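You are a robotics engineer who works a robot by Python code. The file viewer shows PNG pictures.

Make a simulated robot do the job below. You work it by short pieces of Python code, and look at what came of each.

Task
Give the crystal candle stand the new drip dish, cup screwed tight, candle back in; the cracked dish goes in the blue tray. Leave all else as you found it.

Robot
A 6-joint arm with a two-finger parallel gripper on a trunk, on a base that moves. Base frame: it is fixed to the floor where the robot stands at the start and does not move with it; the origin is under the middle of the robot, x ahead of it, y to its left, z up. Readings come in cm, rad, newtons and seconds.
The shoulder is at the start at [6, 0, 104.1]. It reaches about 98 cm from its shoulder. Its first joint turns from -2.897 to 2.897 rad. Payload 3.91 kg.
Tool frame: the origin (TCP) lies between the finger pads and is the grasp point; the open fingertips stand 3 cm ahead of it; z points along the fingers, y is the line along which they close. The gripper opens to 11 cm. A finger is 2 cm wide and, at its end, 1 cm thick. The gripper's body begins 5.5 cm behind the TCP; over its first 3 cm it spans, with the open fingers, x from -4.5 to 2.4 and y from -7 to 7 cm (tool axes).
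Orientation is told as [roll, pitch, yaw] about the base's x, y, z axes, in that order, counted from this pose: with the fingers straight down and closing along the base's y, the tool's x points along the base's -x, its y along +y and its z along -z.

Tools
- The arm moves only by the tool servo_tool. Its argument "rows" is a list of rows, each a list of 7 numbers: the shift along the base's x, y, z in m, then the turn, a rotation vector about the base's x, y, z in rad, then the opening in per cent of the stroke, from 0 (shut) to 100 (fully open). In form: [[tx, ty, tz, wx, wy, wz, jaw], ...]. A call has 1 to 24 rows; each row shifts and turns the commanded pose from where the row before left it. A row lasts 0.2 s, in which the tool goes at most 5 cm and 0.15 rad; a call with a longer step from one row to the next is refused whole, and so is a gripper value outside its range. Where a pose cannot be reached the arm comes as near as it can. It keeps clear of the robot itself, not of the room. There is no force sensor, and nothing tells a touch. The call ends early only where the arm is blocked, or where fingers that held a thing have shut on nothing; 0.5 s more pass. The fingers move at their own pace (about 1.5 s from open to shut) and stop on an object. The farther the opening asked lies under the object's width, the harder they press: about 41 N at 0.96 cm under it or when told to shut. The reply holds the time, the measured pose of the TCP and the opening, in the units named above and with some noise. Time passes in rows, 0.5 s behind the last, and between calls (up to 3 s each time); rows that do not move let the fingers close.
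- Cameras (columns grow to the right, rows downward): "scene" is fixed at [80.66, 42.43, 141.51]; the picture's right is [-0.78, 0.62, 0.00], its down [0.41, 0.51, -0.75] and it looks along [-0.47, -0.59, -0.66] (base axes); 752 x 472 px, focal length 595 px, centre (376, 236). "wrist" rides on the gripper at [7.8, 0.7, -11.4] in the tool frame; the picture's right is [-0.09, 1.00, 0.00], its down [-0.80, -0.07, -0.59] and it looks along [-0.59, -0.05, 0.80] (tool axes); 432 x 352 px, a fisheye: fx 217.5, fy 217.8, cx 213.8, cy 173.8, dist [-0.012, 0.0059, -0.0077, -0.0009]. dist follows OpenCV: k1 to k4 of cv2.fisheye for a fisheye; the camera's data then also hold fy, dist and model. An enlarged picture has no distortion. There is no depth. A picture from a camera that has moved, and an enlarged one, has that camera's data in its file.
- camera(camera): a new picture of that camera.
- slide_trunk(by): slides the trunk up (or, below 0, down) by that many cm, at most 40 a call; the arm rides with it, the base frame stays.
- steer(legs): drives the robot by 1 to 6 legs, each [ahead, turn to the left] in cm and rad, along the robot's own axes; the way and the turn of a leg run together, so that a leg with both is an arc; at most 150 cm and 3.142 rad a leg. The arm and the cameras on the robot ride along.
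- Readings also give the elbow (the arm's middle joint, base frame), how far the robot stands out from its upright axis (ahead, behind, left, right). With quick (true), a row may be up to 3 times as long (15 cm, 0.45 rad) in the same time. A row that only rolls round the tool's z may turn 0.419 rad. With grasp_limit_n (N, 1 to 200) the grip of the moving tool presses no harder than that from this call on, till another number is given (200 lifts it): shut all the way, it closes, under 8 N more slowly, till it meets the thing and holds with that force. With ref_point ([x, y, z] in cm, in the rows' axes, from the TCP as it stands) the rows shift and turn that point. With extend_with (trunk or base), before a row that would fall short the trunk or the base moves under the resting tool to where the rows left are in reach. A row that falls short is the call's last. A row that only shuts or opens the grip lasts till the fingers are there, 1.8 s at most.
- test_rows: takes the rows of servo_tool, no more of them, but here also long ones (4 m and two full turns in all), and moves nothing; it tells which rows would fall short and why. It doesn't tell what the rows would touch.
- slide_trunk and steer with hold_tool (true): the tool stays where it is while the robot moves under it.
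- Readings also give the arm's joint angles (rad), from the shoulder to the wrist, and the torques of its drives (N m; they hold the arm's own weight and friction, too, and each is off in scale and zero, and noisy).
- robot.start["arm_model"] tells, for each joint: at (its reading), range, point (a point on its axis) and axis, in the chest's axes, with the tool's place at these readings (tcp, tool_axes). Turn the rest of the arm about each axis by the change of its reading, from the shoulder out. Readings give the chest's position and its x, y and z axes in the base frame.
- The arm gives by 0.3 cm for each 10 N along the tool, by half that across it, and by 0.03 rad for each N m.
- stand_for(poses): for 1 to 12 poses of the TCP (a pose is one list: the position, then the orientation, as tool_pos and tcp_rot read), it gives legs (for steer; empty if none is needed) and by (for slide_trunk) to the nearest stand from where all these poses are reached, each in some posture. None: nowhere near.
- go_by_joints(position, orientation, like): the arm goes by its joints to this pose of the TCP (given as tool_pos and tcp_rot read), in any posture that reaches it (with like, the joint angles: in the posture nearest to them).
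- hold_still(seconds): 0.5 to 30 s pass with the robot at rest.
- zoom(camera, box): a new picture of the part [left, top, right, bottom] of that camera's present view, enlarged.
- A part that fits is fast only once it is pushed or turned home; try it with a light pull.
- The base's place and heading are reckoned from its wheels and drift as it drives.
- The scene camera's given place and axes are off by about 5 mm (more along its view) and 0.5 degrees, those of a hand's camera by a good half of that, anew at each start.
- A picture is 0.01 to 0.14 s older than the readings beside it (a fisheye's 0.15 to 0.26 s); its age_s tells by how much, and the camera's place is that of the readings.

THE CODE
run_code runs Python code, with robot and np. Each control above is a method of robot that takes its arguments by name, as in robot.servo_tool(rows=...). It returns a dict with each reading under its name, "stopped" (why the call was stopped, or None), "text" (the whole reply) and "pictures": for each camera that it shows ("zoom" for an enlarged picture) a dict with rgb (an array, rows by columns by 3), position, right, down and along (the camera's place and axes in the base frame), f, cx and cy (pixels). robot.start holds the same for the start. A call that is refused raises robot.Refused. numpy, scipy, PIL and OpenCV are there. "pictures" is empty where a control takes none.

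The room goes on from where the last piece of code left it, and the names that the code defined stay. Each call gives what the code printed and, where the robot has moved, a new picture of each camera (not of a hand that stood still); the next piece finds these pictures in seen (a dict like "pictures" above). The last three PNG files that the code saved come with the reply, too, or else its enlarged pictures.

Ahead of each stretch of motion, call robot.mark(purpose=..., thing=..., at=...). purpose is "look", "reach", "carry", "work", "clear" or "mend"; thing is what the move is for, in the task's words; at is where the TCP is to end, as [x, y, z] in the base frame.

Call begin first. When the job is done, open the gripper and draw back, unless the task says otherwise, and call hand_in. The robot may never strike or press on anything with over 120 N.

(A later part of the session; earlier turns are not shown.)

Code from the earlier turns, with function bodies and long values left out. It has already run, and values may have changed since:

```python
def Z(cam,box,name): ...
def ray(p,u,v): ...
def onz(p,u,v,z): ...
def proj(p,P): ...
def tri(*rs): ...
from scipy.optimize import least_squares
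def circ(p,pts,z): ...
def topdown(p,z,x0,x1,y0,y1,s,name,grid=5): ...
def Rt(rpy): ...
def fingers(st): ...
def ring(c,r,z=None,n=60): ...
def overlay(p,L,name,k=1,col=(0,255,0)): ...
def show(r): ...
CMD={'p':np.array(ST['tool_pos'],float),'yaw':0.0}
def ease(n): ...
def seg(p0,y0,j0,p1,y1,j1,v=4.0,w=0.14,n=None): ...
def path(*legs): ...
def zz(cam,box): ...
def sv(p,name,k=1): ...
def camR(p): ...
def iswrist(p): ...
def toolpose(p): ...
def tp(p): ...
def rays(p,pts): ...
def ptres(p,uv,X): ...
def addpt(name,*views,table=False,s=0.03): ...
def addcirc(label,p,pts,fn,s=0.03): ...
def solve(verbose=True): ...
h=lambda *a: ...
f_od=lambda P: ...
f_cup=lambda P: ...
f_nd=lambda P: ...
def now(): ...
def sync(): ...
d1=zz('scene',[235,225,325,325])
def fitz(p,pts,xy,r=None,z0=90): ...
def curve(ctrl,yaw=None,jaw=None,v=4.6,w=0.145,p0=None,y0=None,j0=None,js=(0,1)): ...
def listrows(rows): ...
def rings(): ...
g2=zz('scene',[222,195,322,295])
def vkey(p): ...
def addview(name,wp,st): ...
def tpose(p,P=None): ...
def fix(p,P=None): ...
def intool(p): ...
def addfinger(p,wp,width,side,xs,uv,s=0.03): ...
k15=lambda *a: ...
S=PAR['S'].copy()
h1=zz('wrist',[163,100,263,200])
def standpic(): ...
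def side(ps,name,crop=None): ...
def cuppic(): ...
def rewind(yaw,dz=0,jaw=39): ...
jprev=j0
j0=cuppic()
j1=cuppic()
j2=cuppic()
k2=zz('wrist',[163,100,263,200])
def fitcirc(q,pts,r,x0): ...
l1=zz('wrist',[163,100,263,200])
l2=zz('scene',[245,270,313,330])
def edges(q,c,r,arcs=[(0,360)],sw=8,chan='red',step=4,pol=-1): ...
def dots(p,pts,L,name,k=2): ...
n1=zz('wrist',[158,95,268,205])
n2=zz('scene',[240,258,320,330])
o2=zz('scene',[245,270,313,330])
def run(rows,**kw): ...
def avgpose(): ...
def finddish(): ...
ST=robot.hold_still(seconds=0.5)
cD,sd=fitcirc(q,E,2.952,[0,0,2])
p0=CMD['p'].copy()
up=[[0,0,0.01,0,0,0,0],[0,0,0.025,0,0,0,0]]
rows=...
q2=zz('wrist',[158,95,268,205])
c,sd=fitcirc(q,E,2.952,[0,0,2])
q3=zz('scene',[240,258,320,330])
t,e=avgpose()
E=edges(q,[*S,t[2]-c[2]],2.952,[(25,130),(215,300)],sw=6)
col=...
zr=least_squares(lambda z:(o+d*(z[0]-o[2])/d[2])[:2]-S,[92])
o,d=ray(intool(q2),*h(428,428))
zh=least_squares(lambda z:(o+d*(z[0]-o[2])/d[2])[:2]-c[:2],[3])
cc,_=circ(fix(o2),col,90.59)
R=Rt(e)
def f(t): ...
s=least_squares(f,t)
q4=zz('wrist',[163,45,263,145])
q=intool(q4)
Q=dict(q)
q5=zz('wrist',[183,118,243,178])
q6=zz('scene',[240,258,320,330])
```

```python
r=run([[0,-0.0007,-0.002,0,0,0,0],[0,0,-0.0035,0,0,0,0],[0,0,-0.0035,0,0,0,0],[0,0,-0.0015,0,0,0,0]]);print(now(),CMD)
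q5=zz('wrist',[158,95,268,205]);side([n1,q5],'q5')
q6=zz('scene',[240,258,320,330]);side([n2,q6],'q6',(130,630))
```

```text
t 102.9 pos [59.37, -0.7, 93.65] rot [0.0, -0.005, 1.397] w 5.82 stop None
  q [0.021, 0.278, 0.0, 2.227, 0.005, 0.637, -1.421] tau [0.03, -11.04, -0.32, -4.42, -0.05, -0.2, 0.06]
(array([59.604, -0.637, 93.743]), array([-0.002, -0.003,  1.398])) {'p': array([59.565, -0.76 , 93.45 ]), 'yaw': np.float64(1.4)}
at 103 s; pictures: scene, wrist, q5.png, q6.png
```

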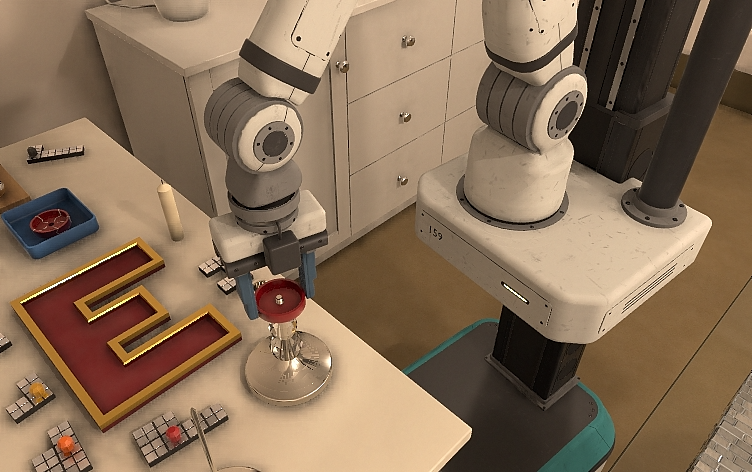

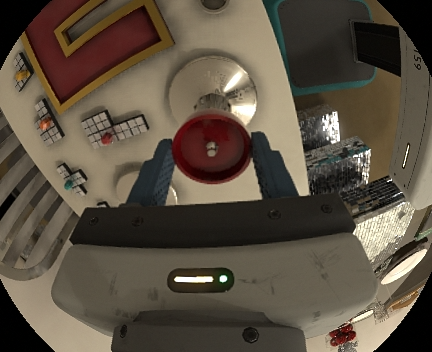

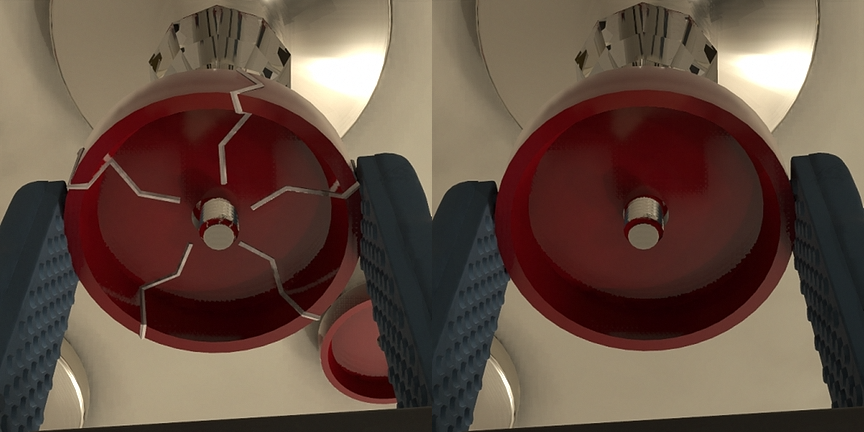

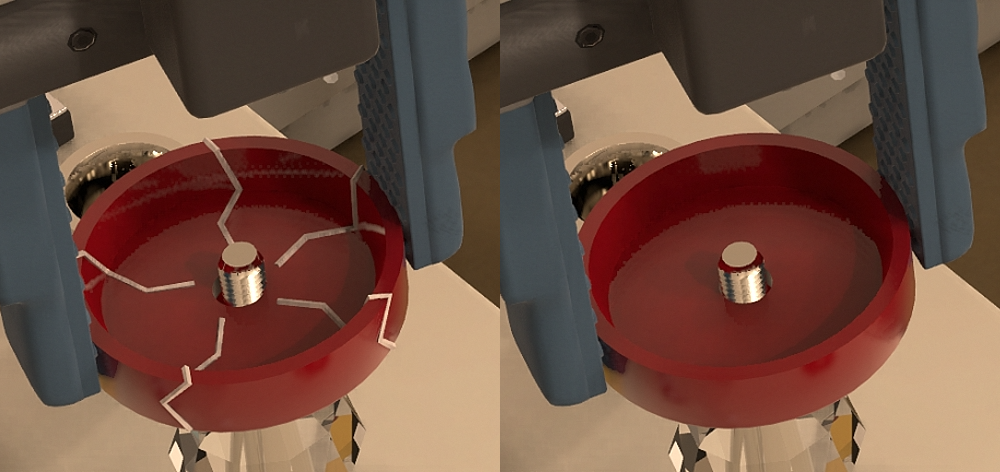

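```python
robot.mark(purpose='clear',thing='new drip dish',at=[59.57,-0.76,97])
r=run([[0,0,0.0015,0,0,0,0],[0,0,0,0,0,0,65]])
robot.mark(purpose='reach',thing='cup',at=[56.25,-12.6,82.4])
p0=CMD['p'].copy();up=[[0,0,0.008,0,0,0,65],[0,0,0.016,0,0,0,65]]
rows=up+curve([[p0[0],p0[1],98.5],[56.25,-12.6,98.5],[56.25,-12.6,93],[56.25,-12.6,85.6]],yaw=2.45,jaw=46,p0=p0+[0,0,2.4],v=3.8,js=(0.1,0.7));rows[4][4]+=0.002
rows+=[[0]*6+[46]];listrows(rows)
r=run(rows);print(now(),CMD)
r1=zz('wrist',[173,100,253,180]);overlay(intool(r1),[ring([0,0],1.608,85.6-81.65)],'r1',2)
r2=zz('scene',[235,258,315,330]);sv(r2,'r2',1.5)
```

```text
t 103.8 pos [59.55, -0.81, 93.56] rot [0.0, -0.003, 1.397] w 7.19 stop None
  q [0.023, 0.279, 0.0, 2.227, 0.005, 0.635, -1.422] tau [0.69, -14.19, -0.28, -5.58, -0.02, 0.07, 0.0]
[[ 59.56  -0.76  94.4    1.4   65.  ]
 [ 59.56  -0.76  96.     1.4   65.  ]
 [ 59.48  -1.06  97.     1.44  65.  ]
 [ 58.96  -2.92  98.11   1.54  63.92]
 [ 58.15  -5.81  98.49   1.67  60.06]
 [ 57.34  -8.72  98.4    1.8   56.2 ]
 [ 56.55 -11.52  97.6    1.92  52.33]
 [ 56.25 -12.6   94.99   2.05  48.47]
 [ 56.25 -12.6   91.96   2.18  46.  ]
 [ 56.25 -12.6   88.93   2.31  46.  ]
 [ 56.25 -12.6   86.66   2.41  46.  ]
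 [ 56.25 -12.6   85.6    2.45  46.  ]
 [ 56.25 -12.6   85.6    2.45  46.  ]]
t 106.6 pos [56.15, -12.54, 85.57] rot [0.004, -0.003, 2.452] w 5.09 stop None
  q [0.332, 0.445, 0.0, 2.299, -0.005, 0.401, -2.779] tau [0.41, -14.87, -0.22, -4.39, -0.06, -0.03, 0.01]
(array([ 56.103, -12.395,  85.59 ]), array([ 0.004, -0.   ,  2.451])) {'p': array([ 56.25, -12.6 ,  85.6 ]), 'yaw': np.float64(2.45)}
at 107 s; pictures: scene, wrist, r1.png, r2.png
```

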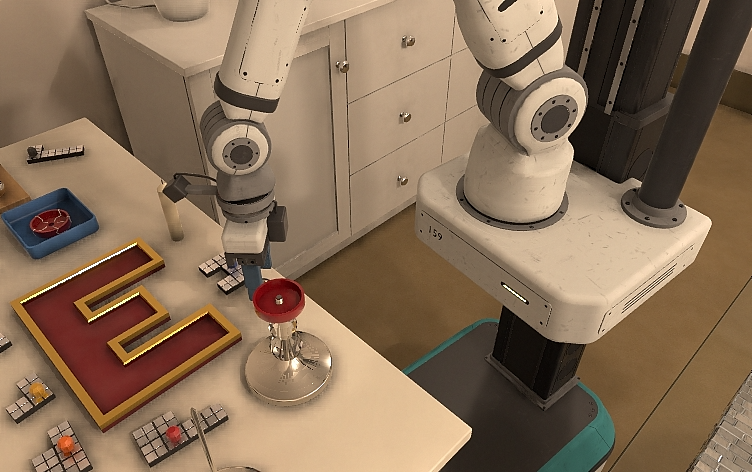

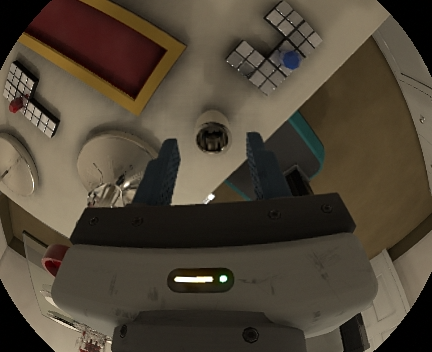

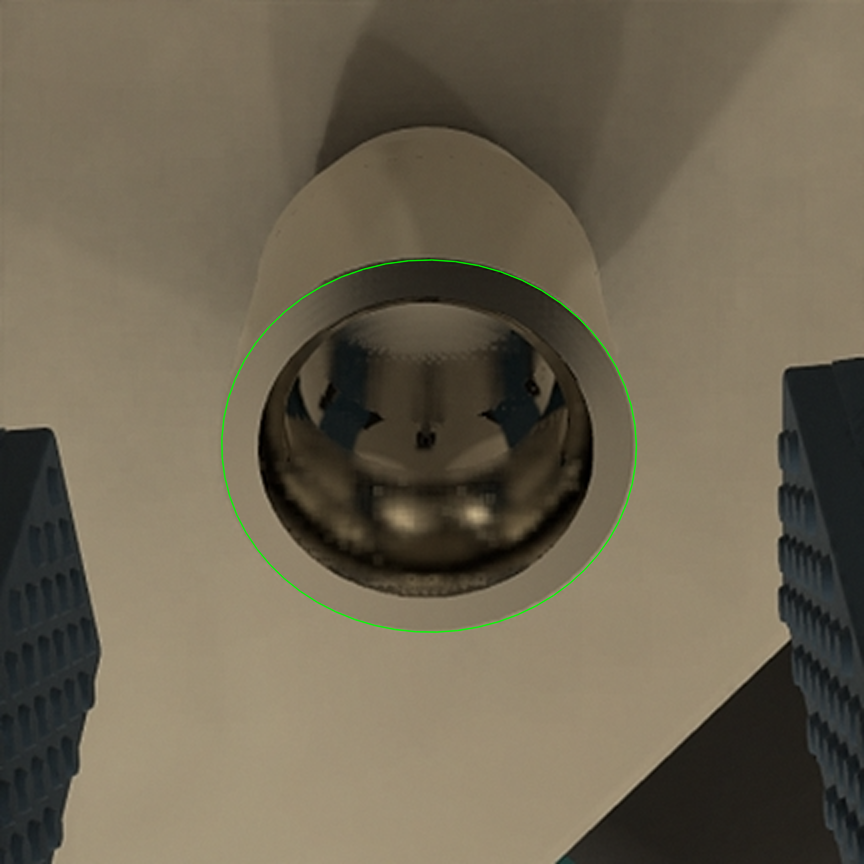

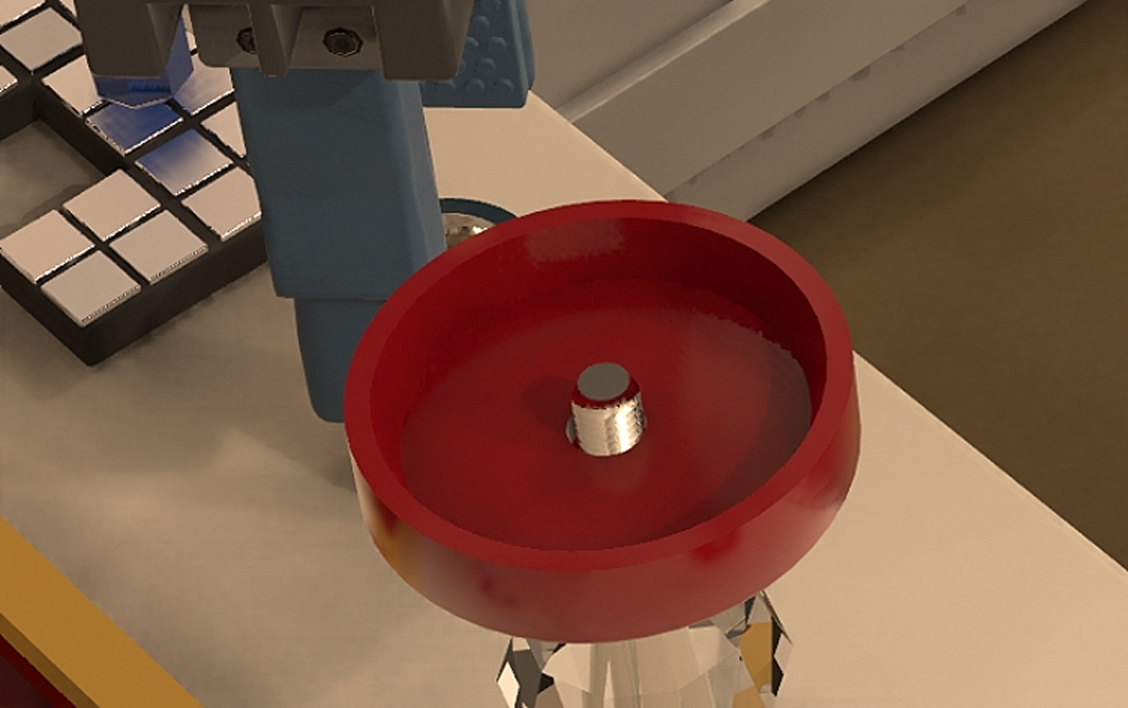

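```python
rows=path(dict(p=CMD['p']+[0.015,0.015,-3.25],jaw=38,v=1.5))
r=run(rows+[[0]*7],grasp_limit_n=30);print(now(),CMD)
s1=zz('wrist',[163,100,263,200]);q=intool(s1)
def cupin(q,c0=[0,0,.7]):
    E=edges(q,c0,1.29,[(0,360)],sw=6,chan='gray',pol=1);c,sd=fitcirc(q,E,1.29,c0);return c,sd,E
for p in (h1,k2,l1,s1): print(cupin(intool(p))[:2])
c,sd,E=cupin(q);dots(q,E,[ring([0,0,0.7],1.608)],'s1')
```

```text
t 109.0 pos [56.14, -12.53, 82.54] rot [0.004, -0.003, 2.452] w 2.98 stop None
  q [0.332, 0.527, 0.0, 2.297, -0.007, 0.319, -2.773] tau [0.39, -16.22, -0.01, -3.45, 0.07, 0.02, -0.05]
(array([ 56.139, -12.388,  82.425]), array([ 0.004, -0.002,  2.451])) {'p': array([ 56.265, -12.585,  82.35 ]), 'yaw': np.float64(2.45)}
(array([-0.012,  0.008,  0.674]), 0.027)
(array([ 0.006, -0.023,  0.813]), 0.035)
(array([ 0.035, -0.02 ,  0.776]), 0.036)
(array([ 0.051, -0.011,  0.651]), 0.031)
at 109 s; pictures: scene, wrist, s1.png
```

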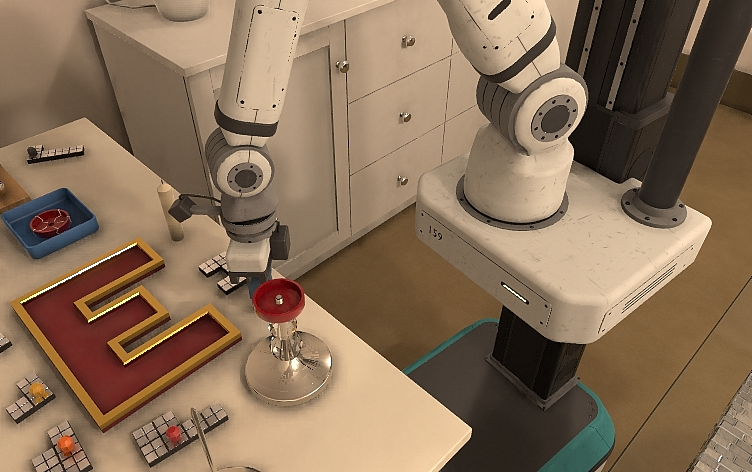

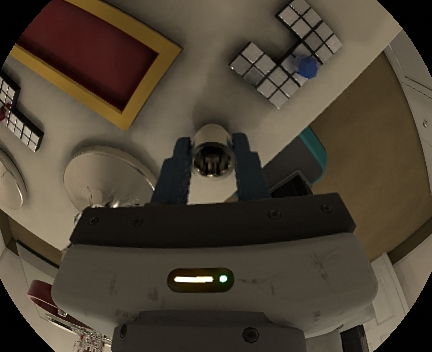

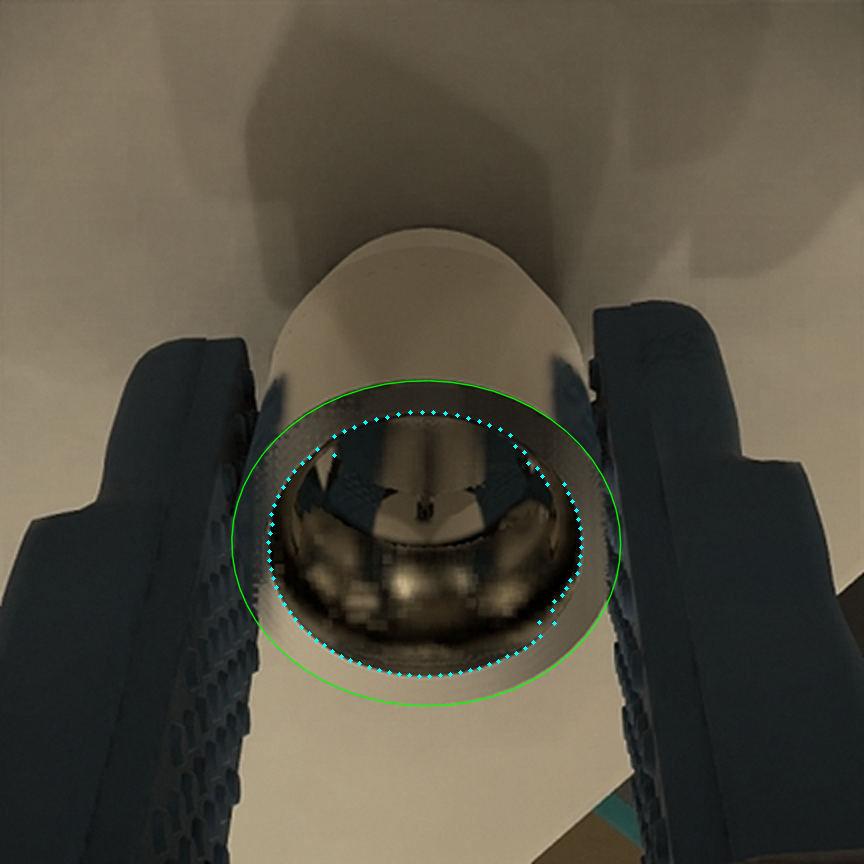

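```python
robot.mark(purpose='carry',thing='cup',at=[59.58,-0.78,95.8])
p0=CMD['p'].copy();up=[[0,0,0.01,0,0,0,0],[0,0,0.025,0,0,0,0]]
rows=up+curve([[p0[0],p0[1],94],[p0[0],p0[1],99.5],[59.58,-0.78,99.5],[59.58,-0.78,96.7]],yaw=2.88,p0=p0+[0,0,3.5],v=3.8)+[[0]*7];listrows(rows)
r=run(rows);print(now(),CMD)
def dishin(name=None,z0=5.0):
    p=zz('wrist',[163,95,263,195]);q=intool(p)
    c=np.array([0,0,z0])
    for sw in (9,4):
        E=edges(q,c,2.952,[(-88,88)],sw=sw,step=3);c,sd=fitcirc(q,E,2.952,c)
    if name: dots(q,E,[ring([0,0,c[2]],2.952)],name)
    return c,sd,p
c,sd,s2=dishin('s2');print(c,sd,cupin(intool(s2))[:2])
s3=cuppic();side([j1,j2,s3],'j',(180,580))
q=fix(r2);print('dish',circ(q,[k15(*a) for a in [(344,410),(380,318),(480,234),(620,200),(760,229),(830,295),(852,360)]],91.79))
print('old dish',circ(fix(l2),[k15(*a) for a in [(256,350),(300,240),(420,142),(590,100),(740,130),(840,210),(867,295)]],91.79))
```

```text
[[ 56.26 -12.58  83.35   2.45   0.  ]
 [ 56.26 -12.58  85.85   2.45   0.  ]
 [ 56.26 -12.58  87.1    2.47   0.  ]
 [ 56.26 -12.58  89.79   2.52   0.  ]
 [ 56.26 -12.58  93.37   2.58   0.  ]
 [ 56.27 -12.58  96.94   2.64   0.  ]
 [ 56.94 -10.17  99.14   2.69   0.  ]
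 [ 57.9   -6.75  99.5    2.75   0.  ]
 [ 58.87  -3.32  99.17   2.81   0.  ]
 [ 59.48  -1.12  97.88   2.86   0.  ]
 [ 59.58  -0.78  96.7    2.88   0.  ]
 [ 59.58  -0.78  96.7    2.88   0.  ]]
t 111.6 pos [59.55, -0.67, 96.78] rot [0.003, -0.005, 2.876] w 2.98 stop None
  q [0.017, 0.22, 0.0, 2.196, -0.007, 0.73, -2.885] tau [0.99, -14.2, -0.24, -6.7, 0.07, 0.07, -0.07]
(array([59.543, -0.616, 96.789]), array([ 0.004, -0.003,  2.874])) {'p': array([59.58, -0.78, 96.7 ]), 'yaw': np.float64(2.88)}
[-0.01  -0.029  5.25 ] 0.003 (array([ 0.053, -0.01 ,  0.664]), 0.031)
dish (array([59.705, -0.751,  2.928]), np.float64(0.04049671468400007))
old dish (array([59.7  , -0.688,  2.939]), np.float64(0.03154113388101232))
at 112 s; pictures: scene, wrist, s2.png, j.png
```

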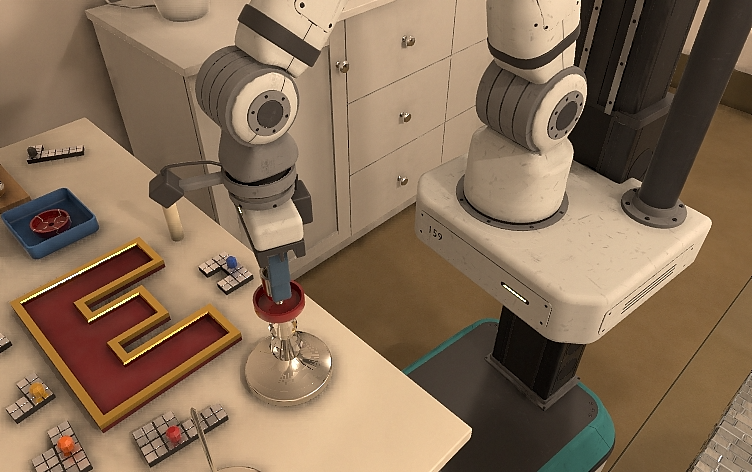

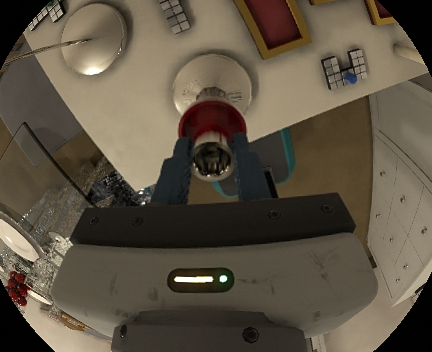

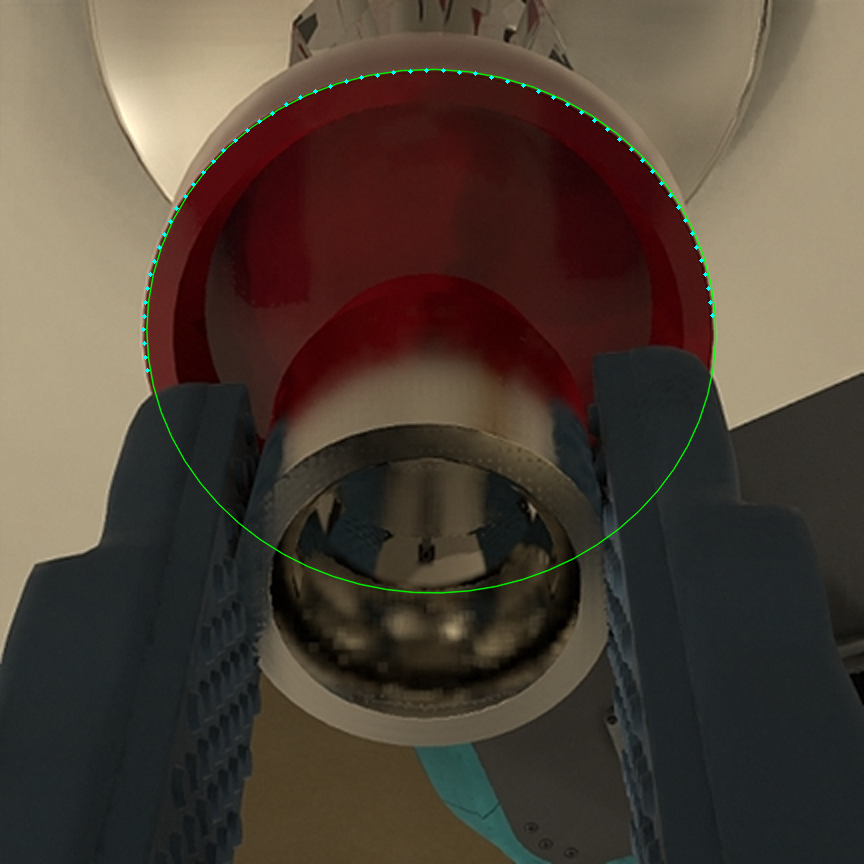

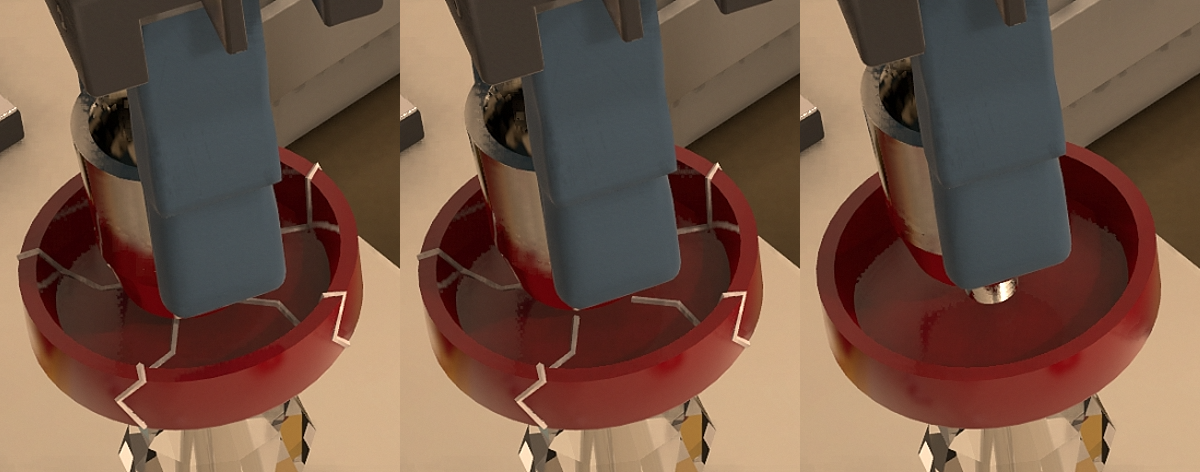

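```python
r=run([[-0.0007,0.0008,-0.0015,-0.001,0.001,0,0],[0,0,-0.003,0,0,0,0],[0,0,-0.003,0,0,0,0],[0,0,-0.0025,0,0,0,0],[0,0,-0.0015,0,0,0,0]]);print(now(),CMD)
c,sd,s2=dishin('s2',4.2);print(c,sd,cupin(intool(s2))[:2])
s4=cuppic();side([j1,s3,s4],'j',(180,580))
```

```text
t 112.8 pos [59.39, -0.78, 95.97] rot [0.001, -0.002, 2.875] w 2.96 stop None
  q [0.017, 0.234, 0.0, 2.208, -0.002, 0.702, -2.889] tau [0.5, -9.69, -0.17, -4.32, 0.05, -0.2, -0.04]
(array([59.476, -0.563, 95.972]), array([ 0.003, -0.002,  2.875])) {'p': array([59.51, -0.7 , 95.55]), 'yaw': np.float64(2.88)}
[0.039 0.07  4.257] 0.01 (array([ 0.022, -0.014,  0.712]), 0.03)
at 113 s; pictures: scene, wrist, s2.png, j.png
```

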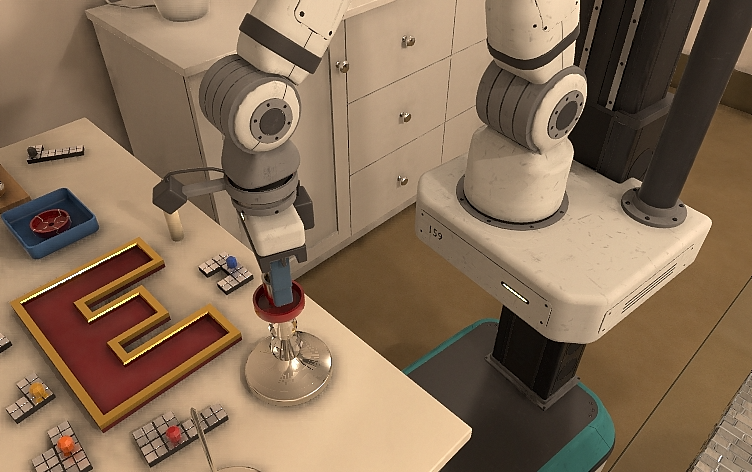

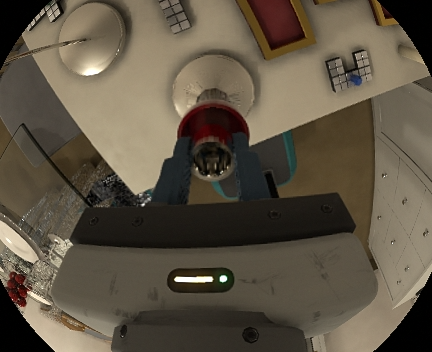

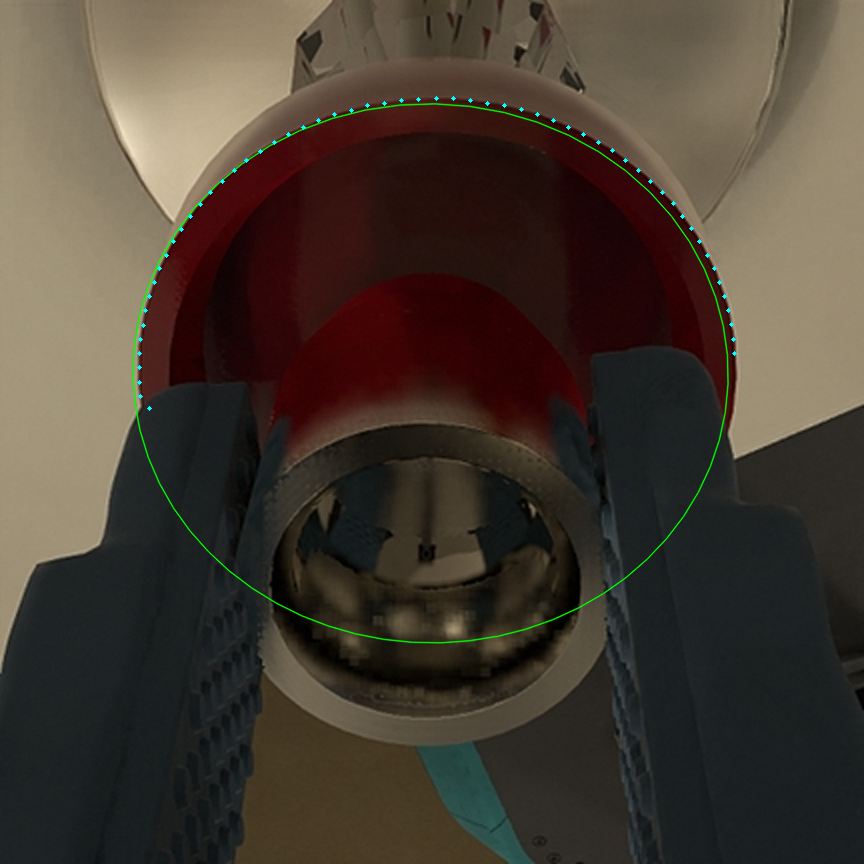

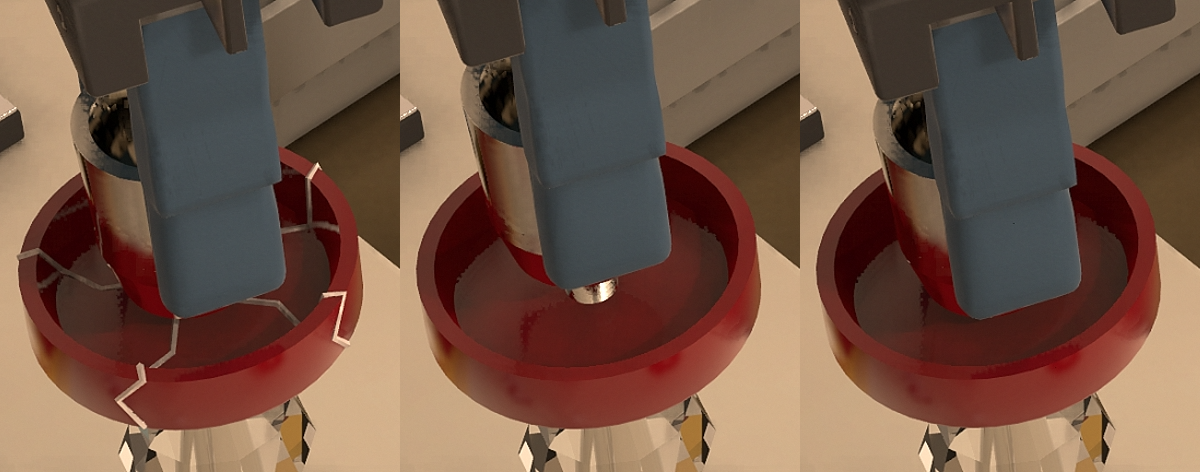

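```python
robot.mark(purpose='work',thing='cup',at=[59.51,-0.7,95.3])
i0=standpic()
r=run(path(dict(yaw=1.4,w=0.3)));print(now())
i1=standpic();t1=cuppic()
if abs(r['joint torques'][6])<0.2:
    r=run(path(dict(yaw=-2.88,w=0.35)));print(now())
i2=standpic();t2=cuppic()
c,sd,s2=dishin('s2',4.1);print(c,sd,cupin(intool(s2))[:2])
side([s4,t1,t2,j0],'j',(180,580));side([i0,i1,i2],'i',(200,560))
```

```text
t 114.7 pos [59.43, -0.76, 95.94] rot [0.0, -0.002, 1.401] w 2.96 stop None
  q [0.019, 0.236, 0.0, 2.208, 0.002, 0.7, -1.421] tau [0.43, -10.45, -0.17, -4.4, 0.06, -0.12, 0.01]
(array([59.458, -0.637, 95.878]), array([ 0.002, -0.001,  1.402]))
t 118.1 pos [59.43, -0.77, 95.79] rot [0.001, -0.002, -2.883] w 2.96 stop None
  q [0.017, 0.237, 0.0, 2.208, -0.005, 0.698, 2.869] tau [-0.87, -11.25, -0.38, -5.75, 0.32, -0.32, 0.02]
(array([59.533, -0.704, 95.792]), array([ 0.002, -0.   , -2.882]))
[-0.003  0.067  4.128] 0.009 (array([ 0.035, -0.001,  0.687]), 0.033)
at 118 s; pictures: scene, wrist, s2.png, j.png, i.png
```

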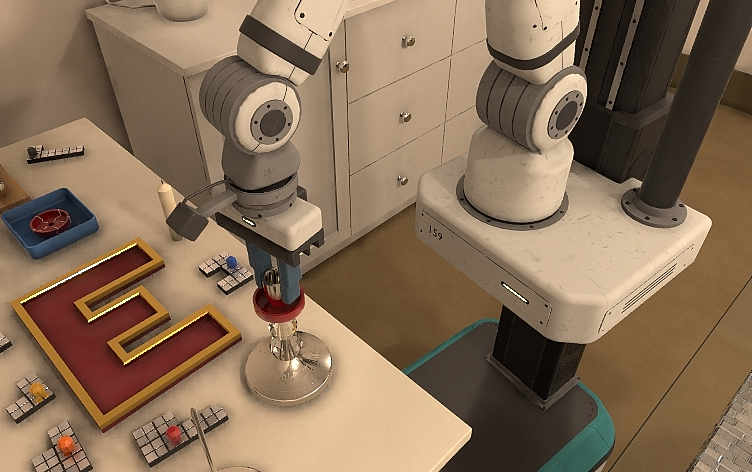

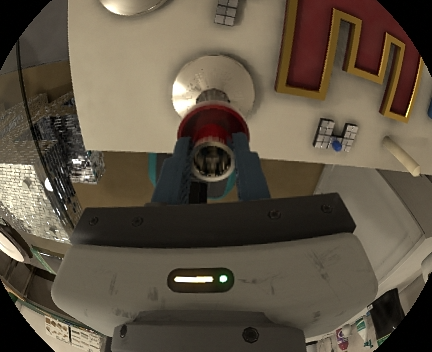

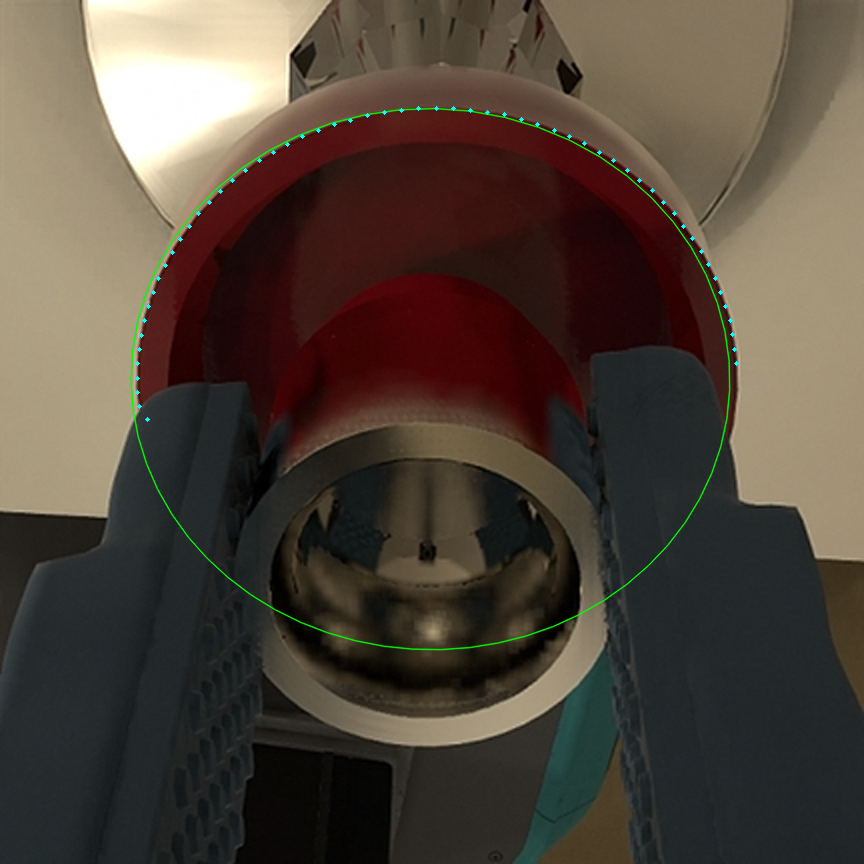

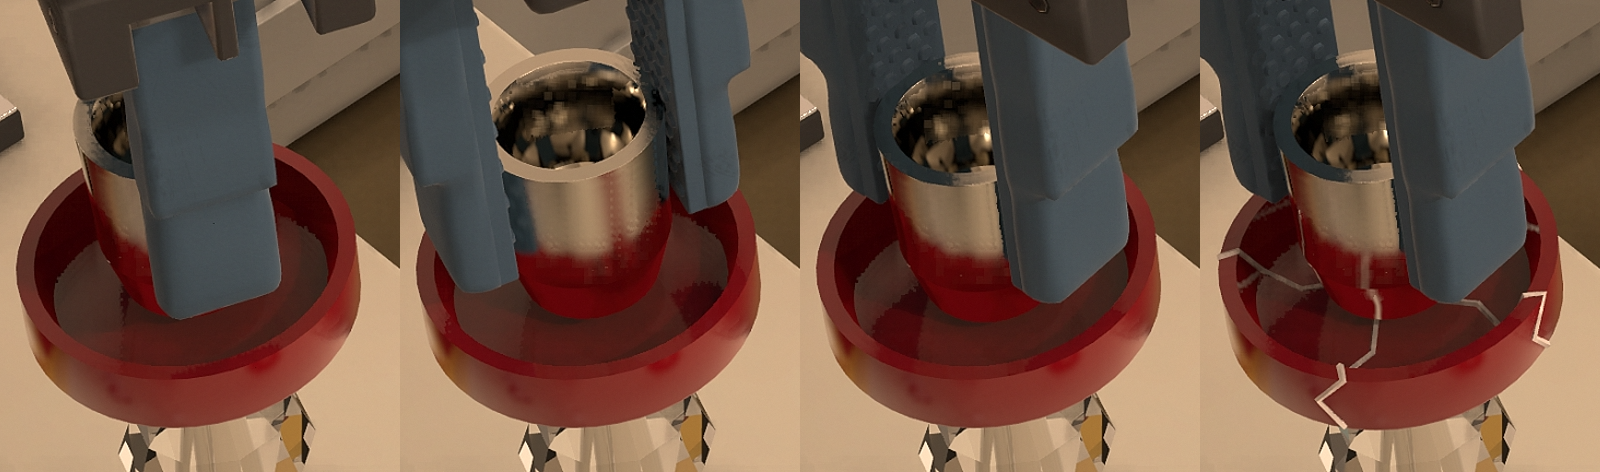

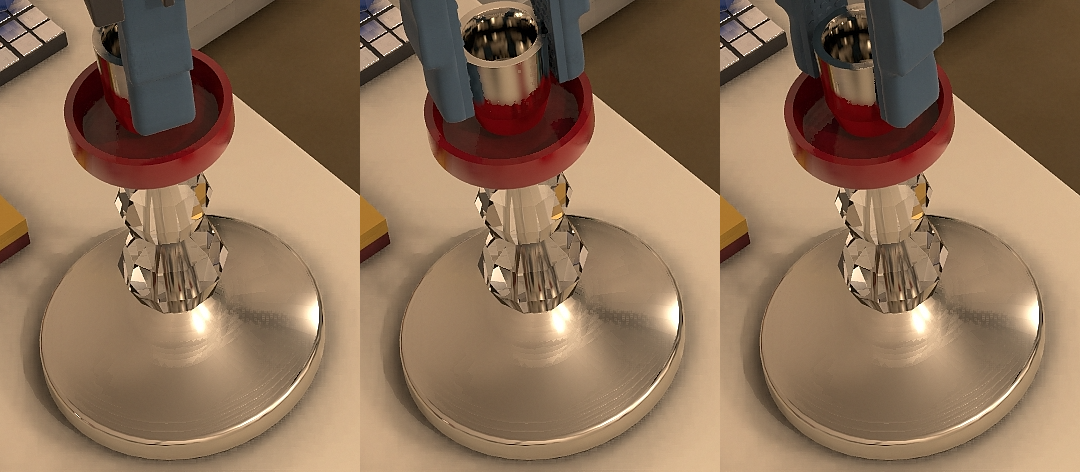

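```python
def cupz(p,z0=95.0):
    q=fix(p);z=z0
    for sw in (9,4):
        E=edges(q,[*S,z],1.29,[(-10,60)],sw=sw,chan='gray',pol=1,step=3);o,d=rays(q,E)
        def f(a):
            Q=o+d*((a[0]-o[2])/d[:,2])[:,None];return np.hypot(Q[:,0]-S[0],Q[:,1]-S[1])-1.29
        z=least_squares(f,[z],loss='cauchy',f_scale=0.02).x[0]
    return round(float(z),3)
print('tight',cupz(d1,94.8),cupz(g2,94.8),'after3',cupz(jprev,95.1),'after4',cupz(j0,95.2),'now',cupz(t1,95.2),cupz(t2,95.2))
z_before=ST['tool_pos'][2]
r=run(path(dict(p=CMD['p']+[0,0,0.45],n=2)));print(now());t3=cuppic();print(cupz(t3,95.2))
side([t2,t3],'j',(180,580))
```

```text
tight 94.759 94.762 after3 95.112 after4 95.207 now 95.232 95.138
t 118.7 pos [59.46, -0.74, 95.81] rot [0.005, -0.006, -2.88] w 2.96 stop None
  q [0.016, 0.234, 0.0, 2.208, -0.007, 0.702, 2.873] tau [-0.49, -16.09, -0.33, -9.06, 0.2, -0.08, 0.03]
(array([59.359, -0.601, 95.811]), array([ 0.002, -0.005, -2.881]))
95.114
at 119 s; pictures: scene, wrist, j.png
```

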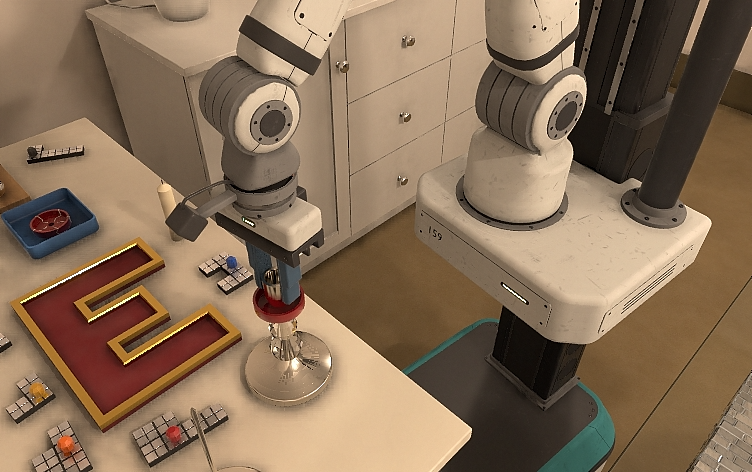

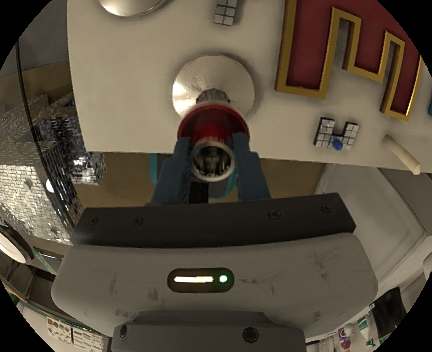

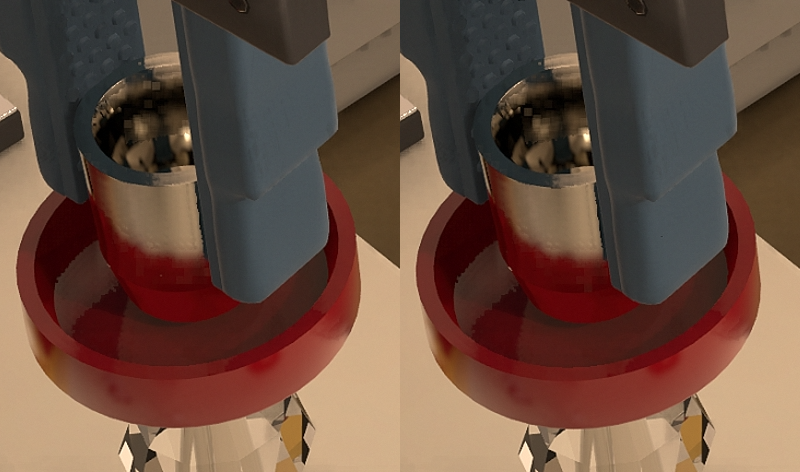

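```python
def regrip(yaw,d=(0,0,0),jaw=39):
    rows=([[*(np.array(d)/100),0,0,0,0]] if any(d) else [])+[[0,0,0,0,0,0,jaw]]+seg(CMD['p'],CMD['yaw'],jaw,CMD['p'],yaw,jaw,w=0.41)+[[0]*7]
    return run(rows)
pics=[];sp=[standpic()]
for k in range(2):
    regrip(2.9,(0,-0.03,-0.22) if k==0 else (0,0,0))
    r=run([[0,0,-0.0013,0,0,0,0]]+path(dict(yaw=-2.9,w=0.35)))
    pics.append(cuppic());sp.append(standpic());print('cup z',cupz(pics[-1],95.0-0.1*k),CMD)
    if abs(r['joint torques'][6])>0.2: break
side([t3]+pics,'j',(180,580));side(sp,'i',(200,560))
```

```text
t 124.3 pos [59.44, -0.76, 95.81] rot [0.004, -0.008, 2.898] w 3.0 stop None
  q [0.017, 0.237, 0.0, 2.206, -0.007, 0.705, -2.908] tau [0.34, -13.37, -0.31, -6.04, 0.02, 0.07, -0.05]
t 128.7 pos [59.41, -0.76, 95.72] rot [0.004, -0.003, -2.907] w 2.98 stop None
  q [0.017, 0.237, 0.0, 2.21, -0.007, 0.696, 2.897] tau [-0.6, -13.1, -0.1, -6.56, 0.31, -0.19, -0.03]
cup z 95.016 {'p': array([59.51, -0.73, 95.65]), 'yaw': np.float64(-2.899999999999999)}
t 133.9 pos [59.46, -0.71, 95.72] rot [0.001, -0.004, 2.896] w 3.06 stop None
  q [0.019, 0.239, 0.0, 2.208, 0.0, 0.698, -2.916] tau [0.31, -13.15, -0.29, -6.18, -0.04, 0.05, -0.02]
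t 138.3 pos [59.49, -0.84, 95.66] rot [0.004, -0.006, -2.904] w 3.06 stop None
  q [0.017, 0.241, 0.0, 2.21, -0.007, 0.695, 2.894] tau [0.22, -13.23, -0.08, -6.39, -0.05, 0.11, -0.04]
cup z 94.913 {'p': array([59.51, -0.73, 95.52]), 'yaw': np.float64(-2.9)}
at 138 s; pictures: scene, wrist, j.png, i.png
```

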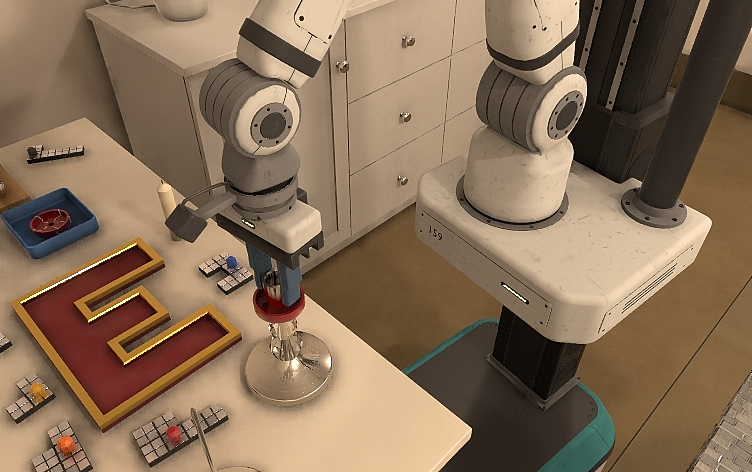

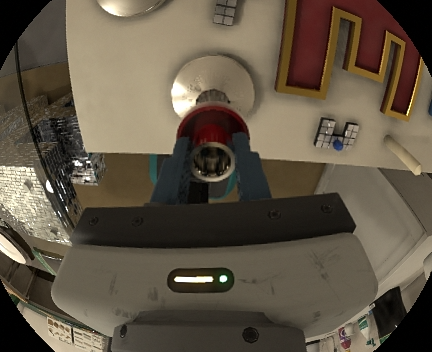

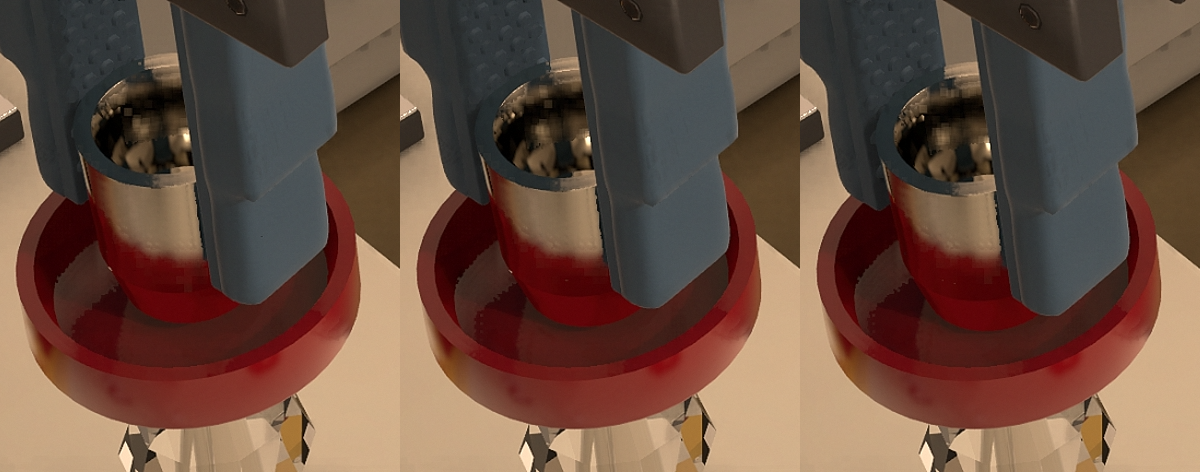

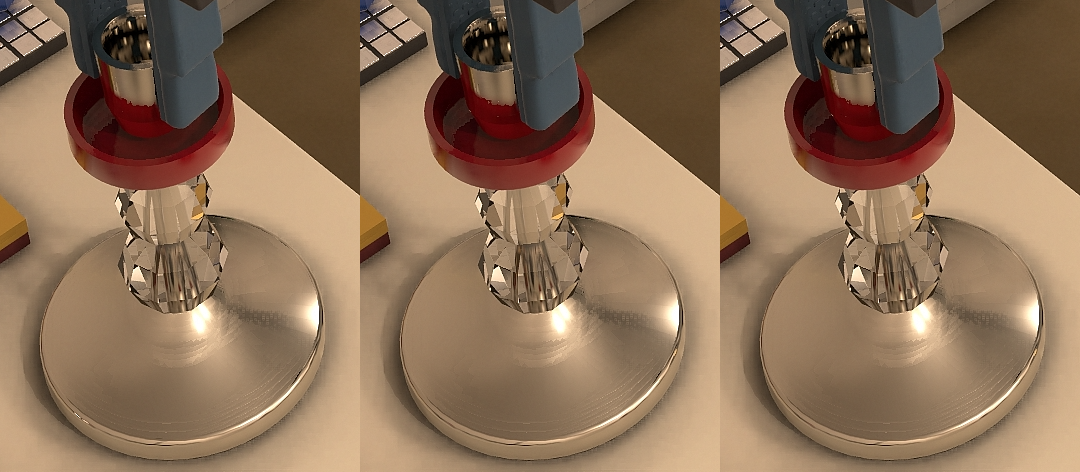

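```python
regrip(2.9)
r=run([[0,0,-0.0013,0,0,0,0]]+path(dict(yaw=-2.1,w=0.35)))
pics=[cuppic()];sp=[sp[-1],standpic()];print('cup z',cupz(pics[-1],94.8))
for y in (-2.5,-2.9):
    if r['joint torques'][6]>0.12: break
    r=run(path(dict(yaw=y,n=2)));pics.append(cuppic());print('cup z',cupz(pics[-1],94.8))
sp.append(standpic())
side(pics,'j',(180,580));side(sp,'i',(200,560));print(CMD)
```

```text
t 144.1 pos [59.49, -0.85, 95.61] rot [0.0, -0.004, 2.9] w 3.08 stop None
  q [0.021, 0.241, 0.0, 2.21, 0.003, 0.693, -2.922] tau [0.25, -14.52, 0.01, -7.25, 0.01, -0.08, 0.0]
t 148.1 pos [59.52, -0.66, 95.46] rot [0.002, -0.005, -2.104] w 3.09 stop None
  q [0.016, 0.241, 0.0, 2.213, -0.009, 0.688, 2.098] tau [-0.23, -13.87, -0.07, -6.06, 0.44, 0.49, -0.03]
cup z 94.817
t 148.9 pos [59.53, -0.66, 95.45] rot [0.005, -0.005, -2.51] w 3.09 stop None
  q [0.016, 0.243, 0.0, 2.213, -0.007, 0.689, 2.501] tau [0.03, -13.97, -0.19, -6.03, 0.43, 0.44, 0.03]
cup z 94.809
t 149.6 pos [59.53, -0.67, 95.44] rot [0.001, -0.005, -2.906] w 3.08 stop None
  q [0.017, 0.244, 0.0, 2.21, -0.003, 0.691, 2.892] tau [0.43, -14.28, -0.13, -7.18, 0.0, -0.07, -0.04]
cup z 94.794
{'p': array([59.51, -0.73, 95.39]), 'yaw': np.float64(-2.9)}
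at 150 s; pictures: scene, wrist, j.png, i.png
```

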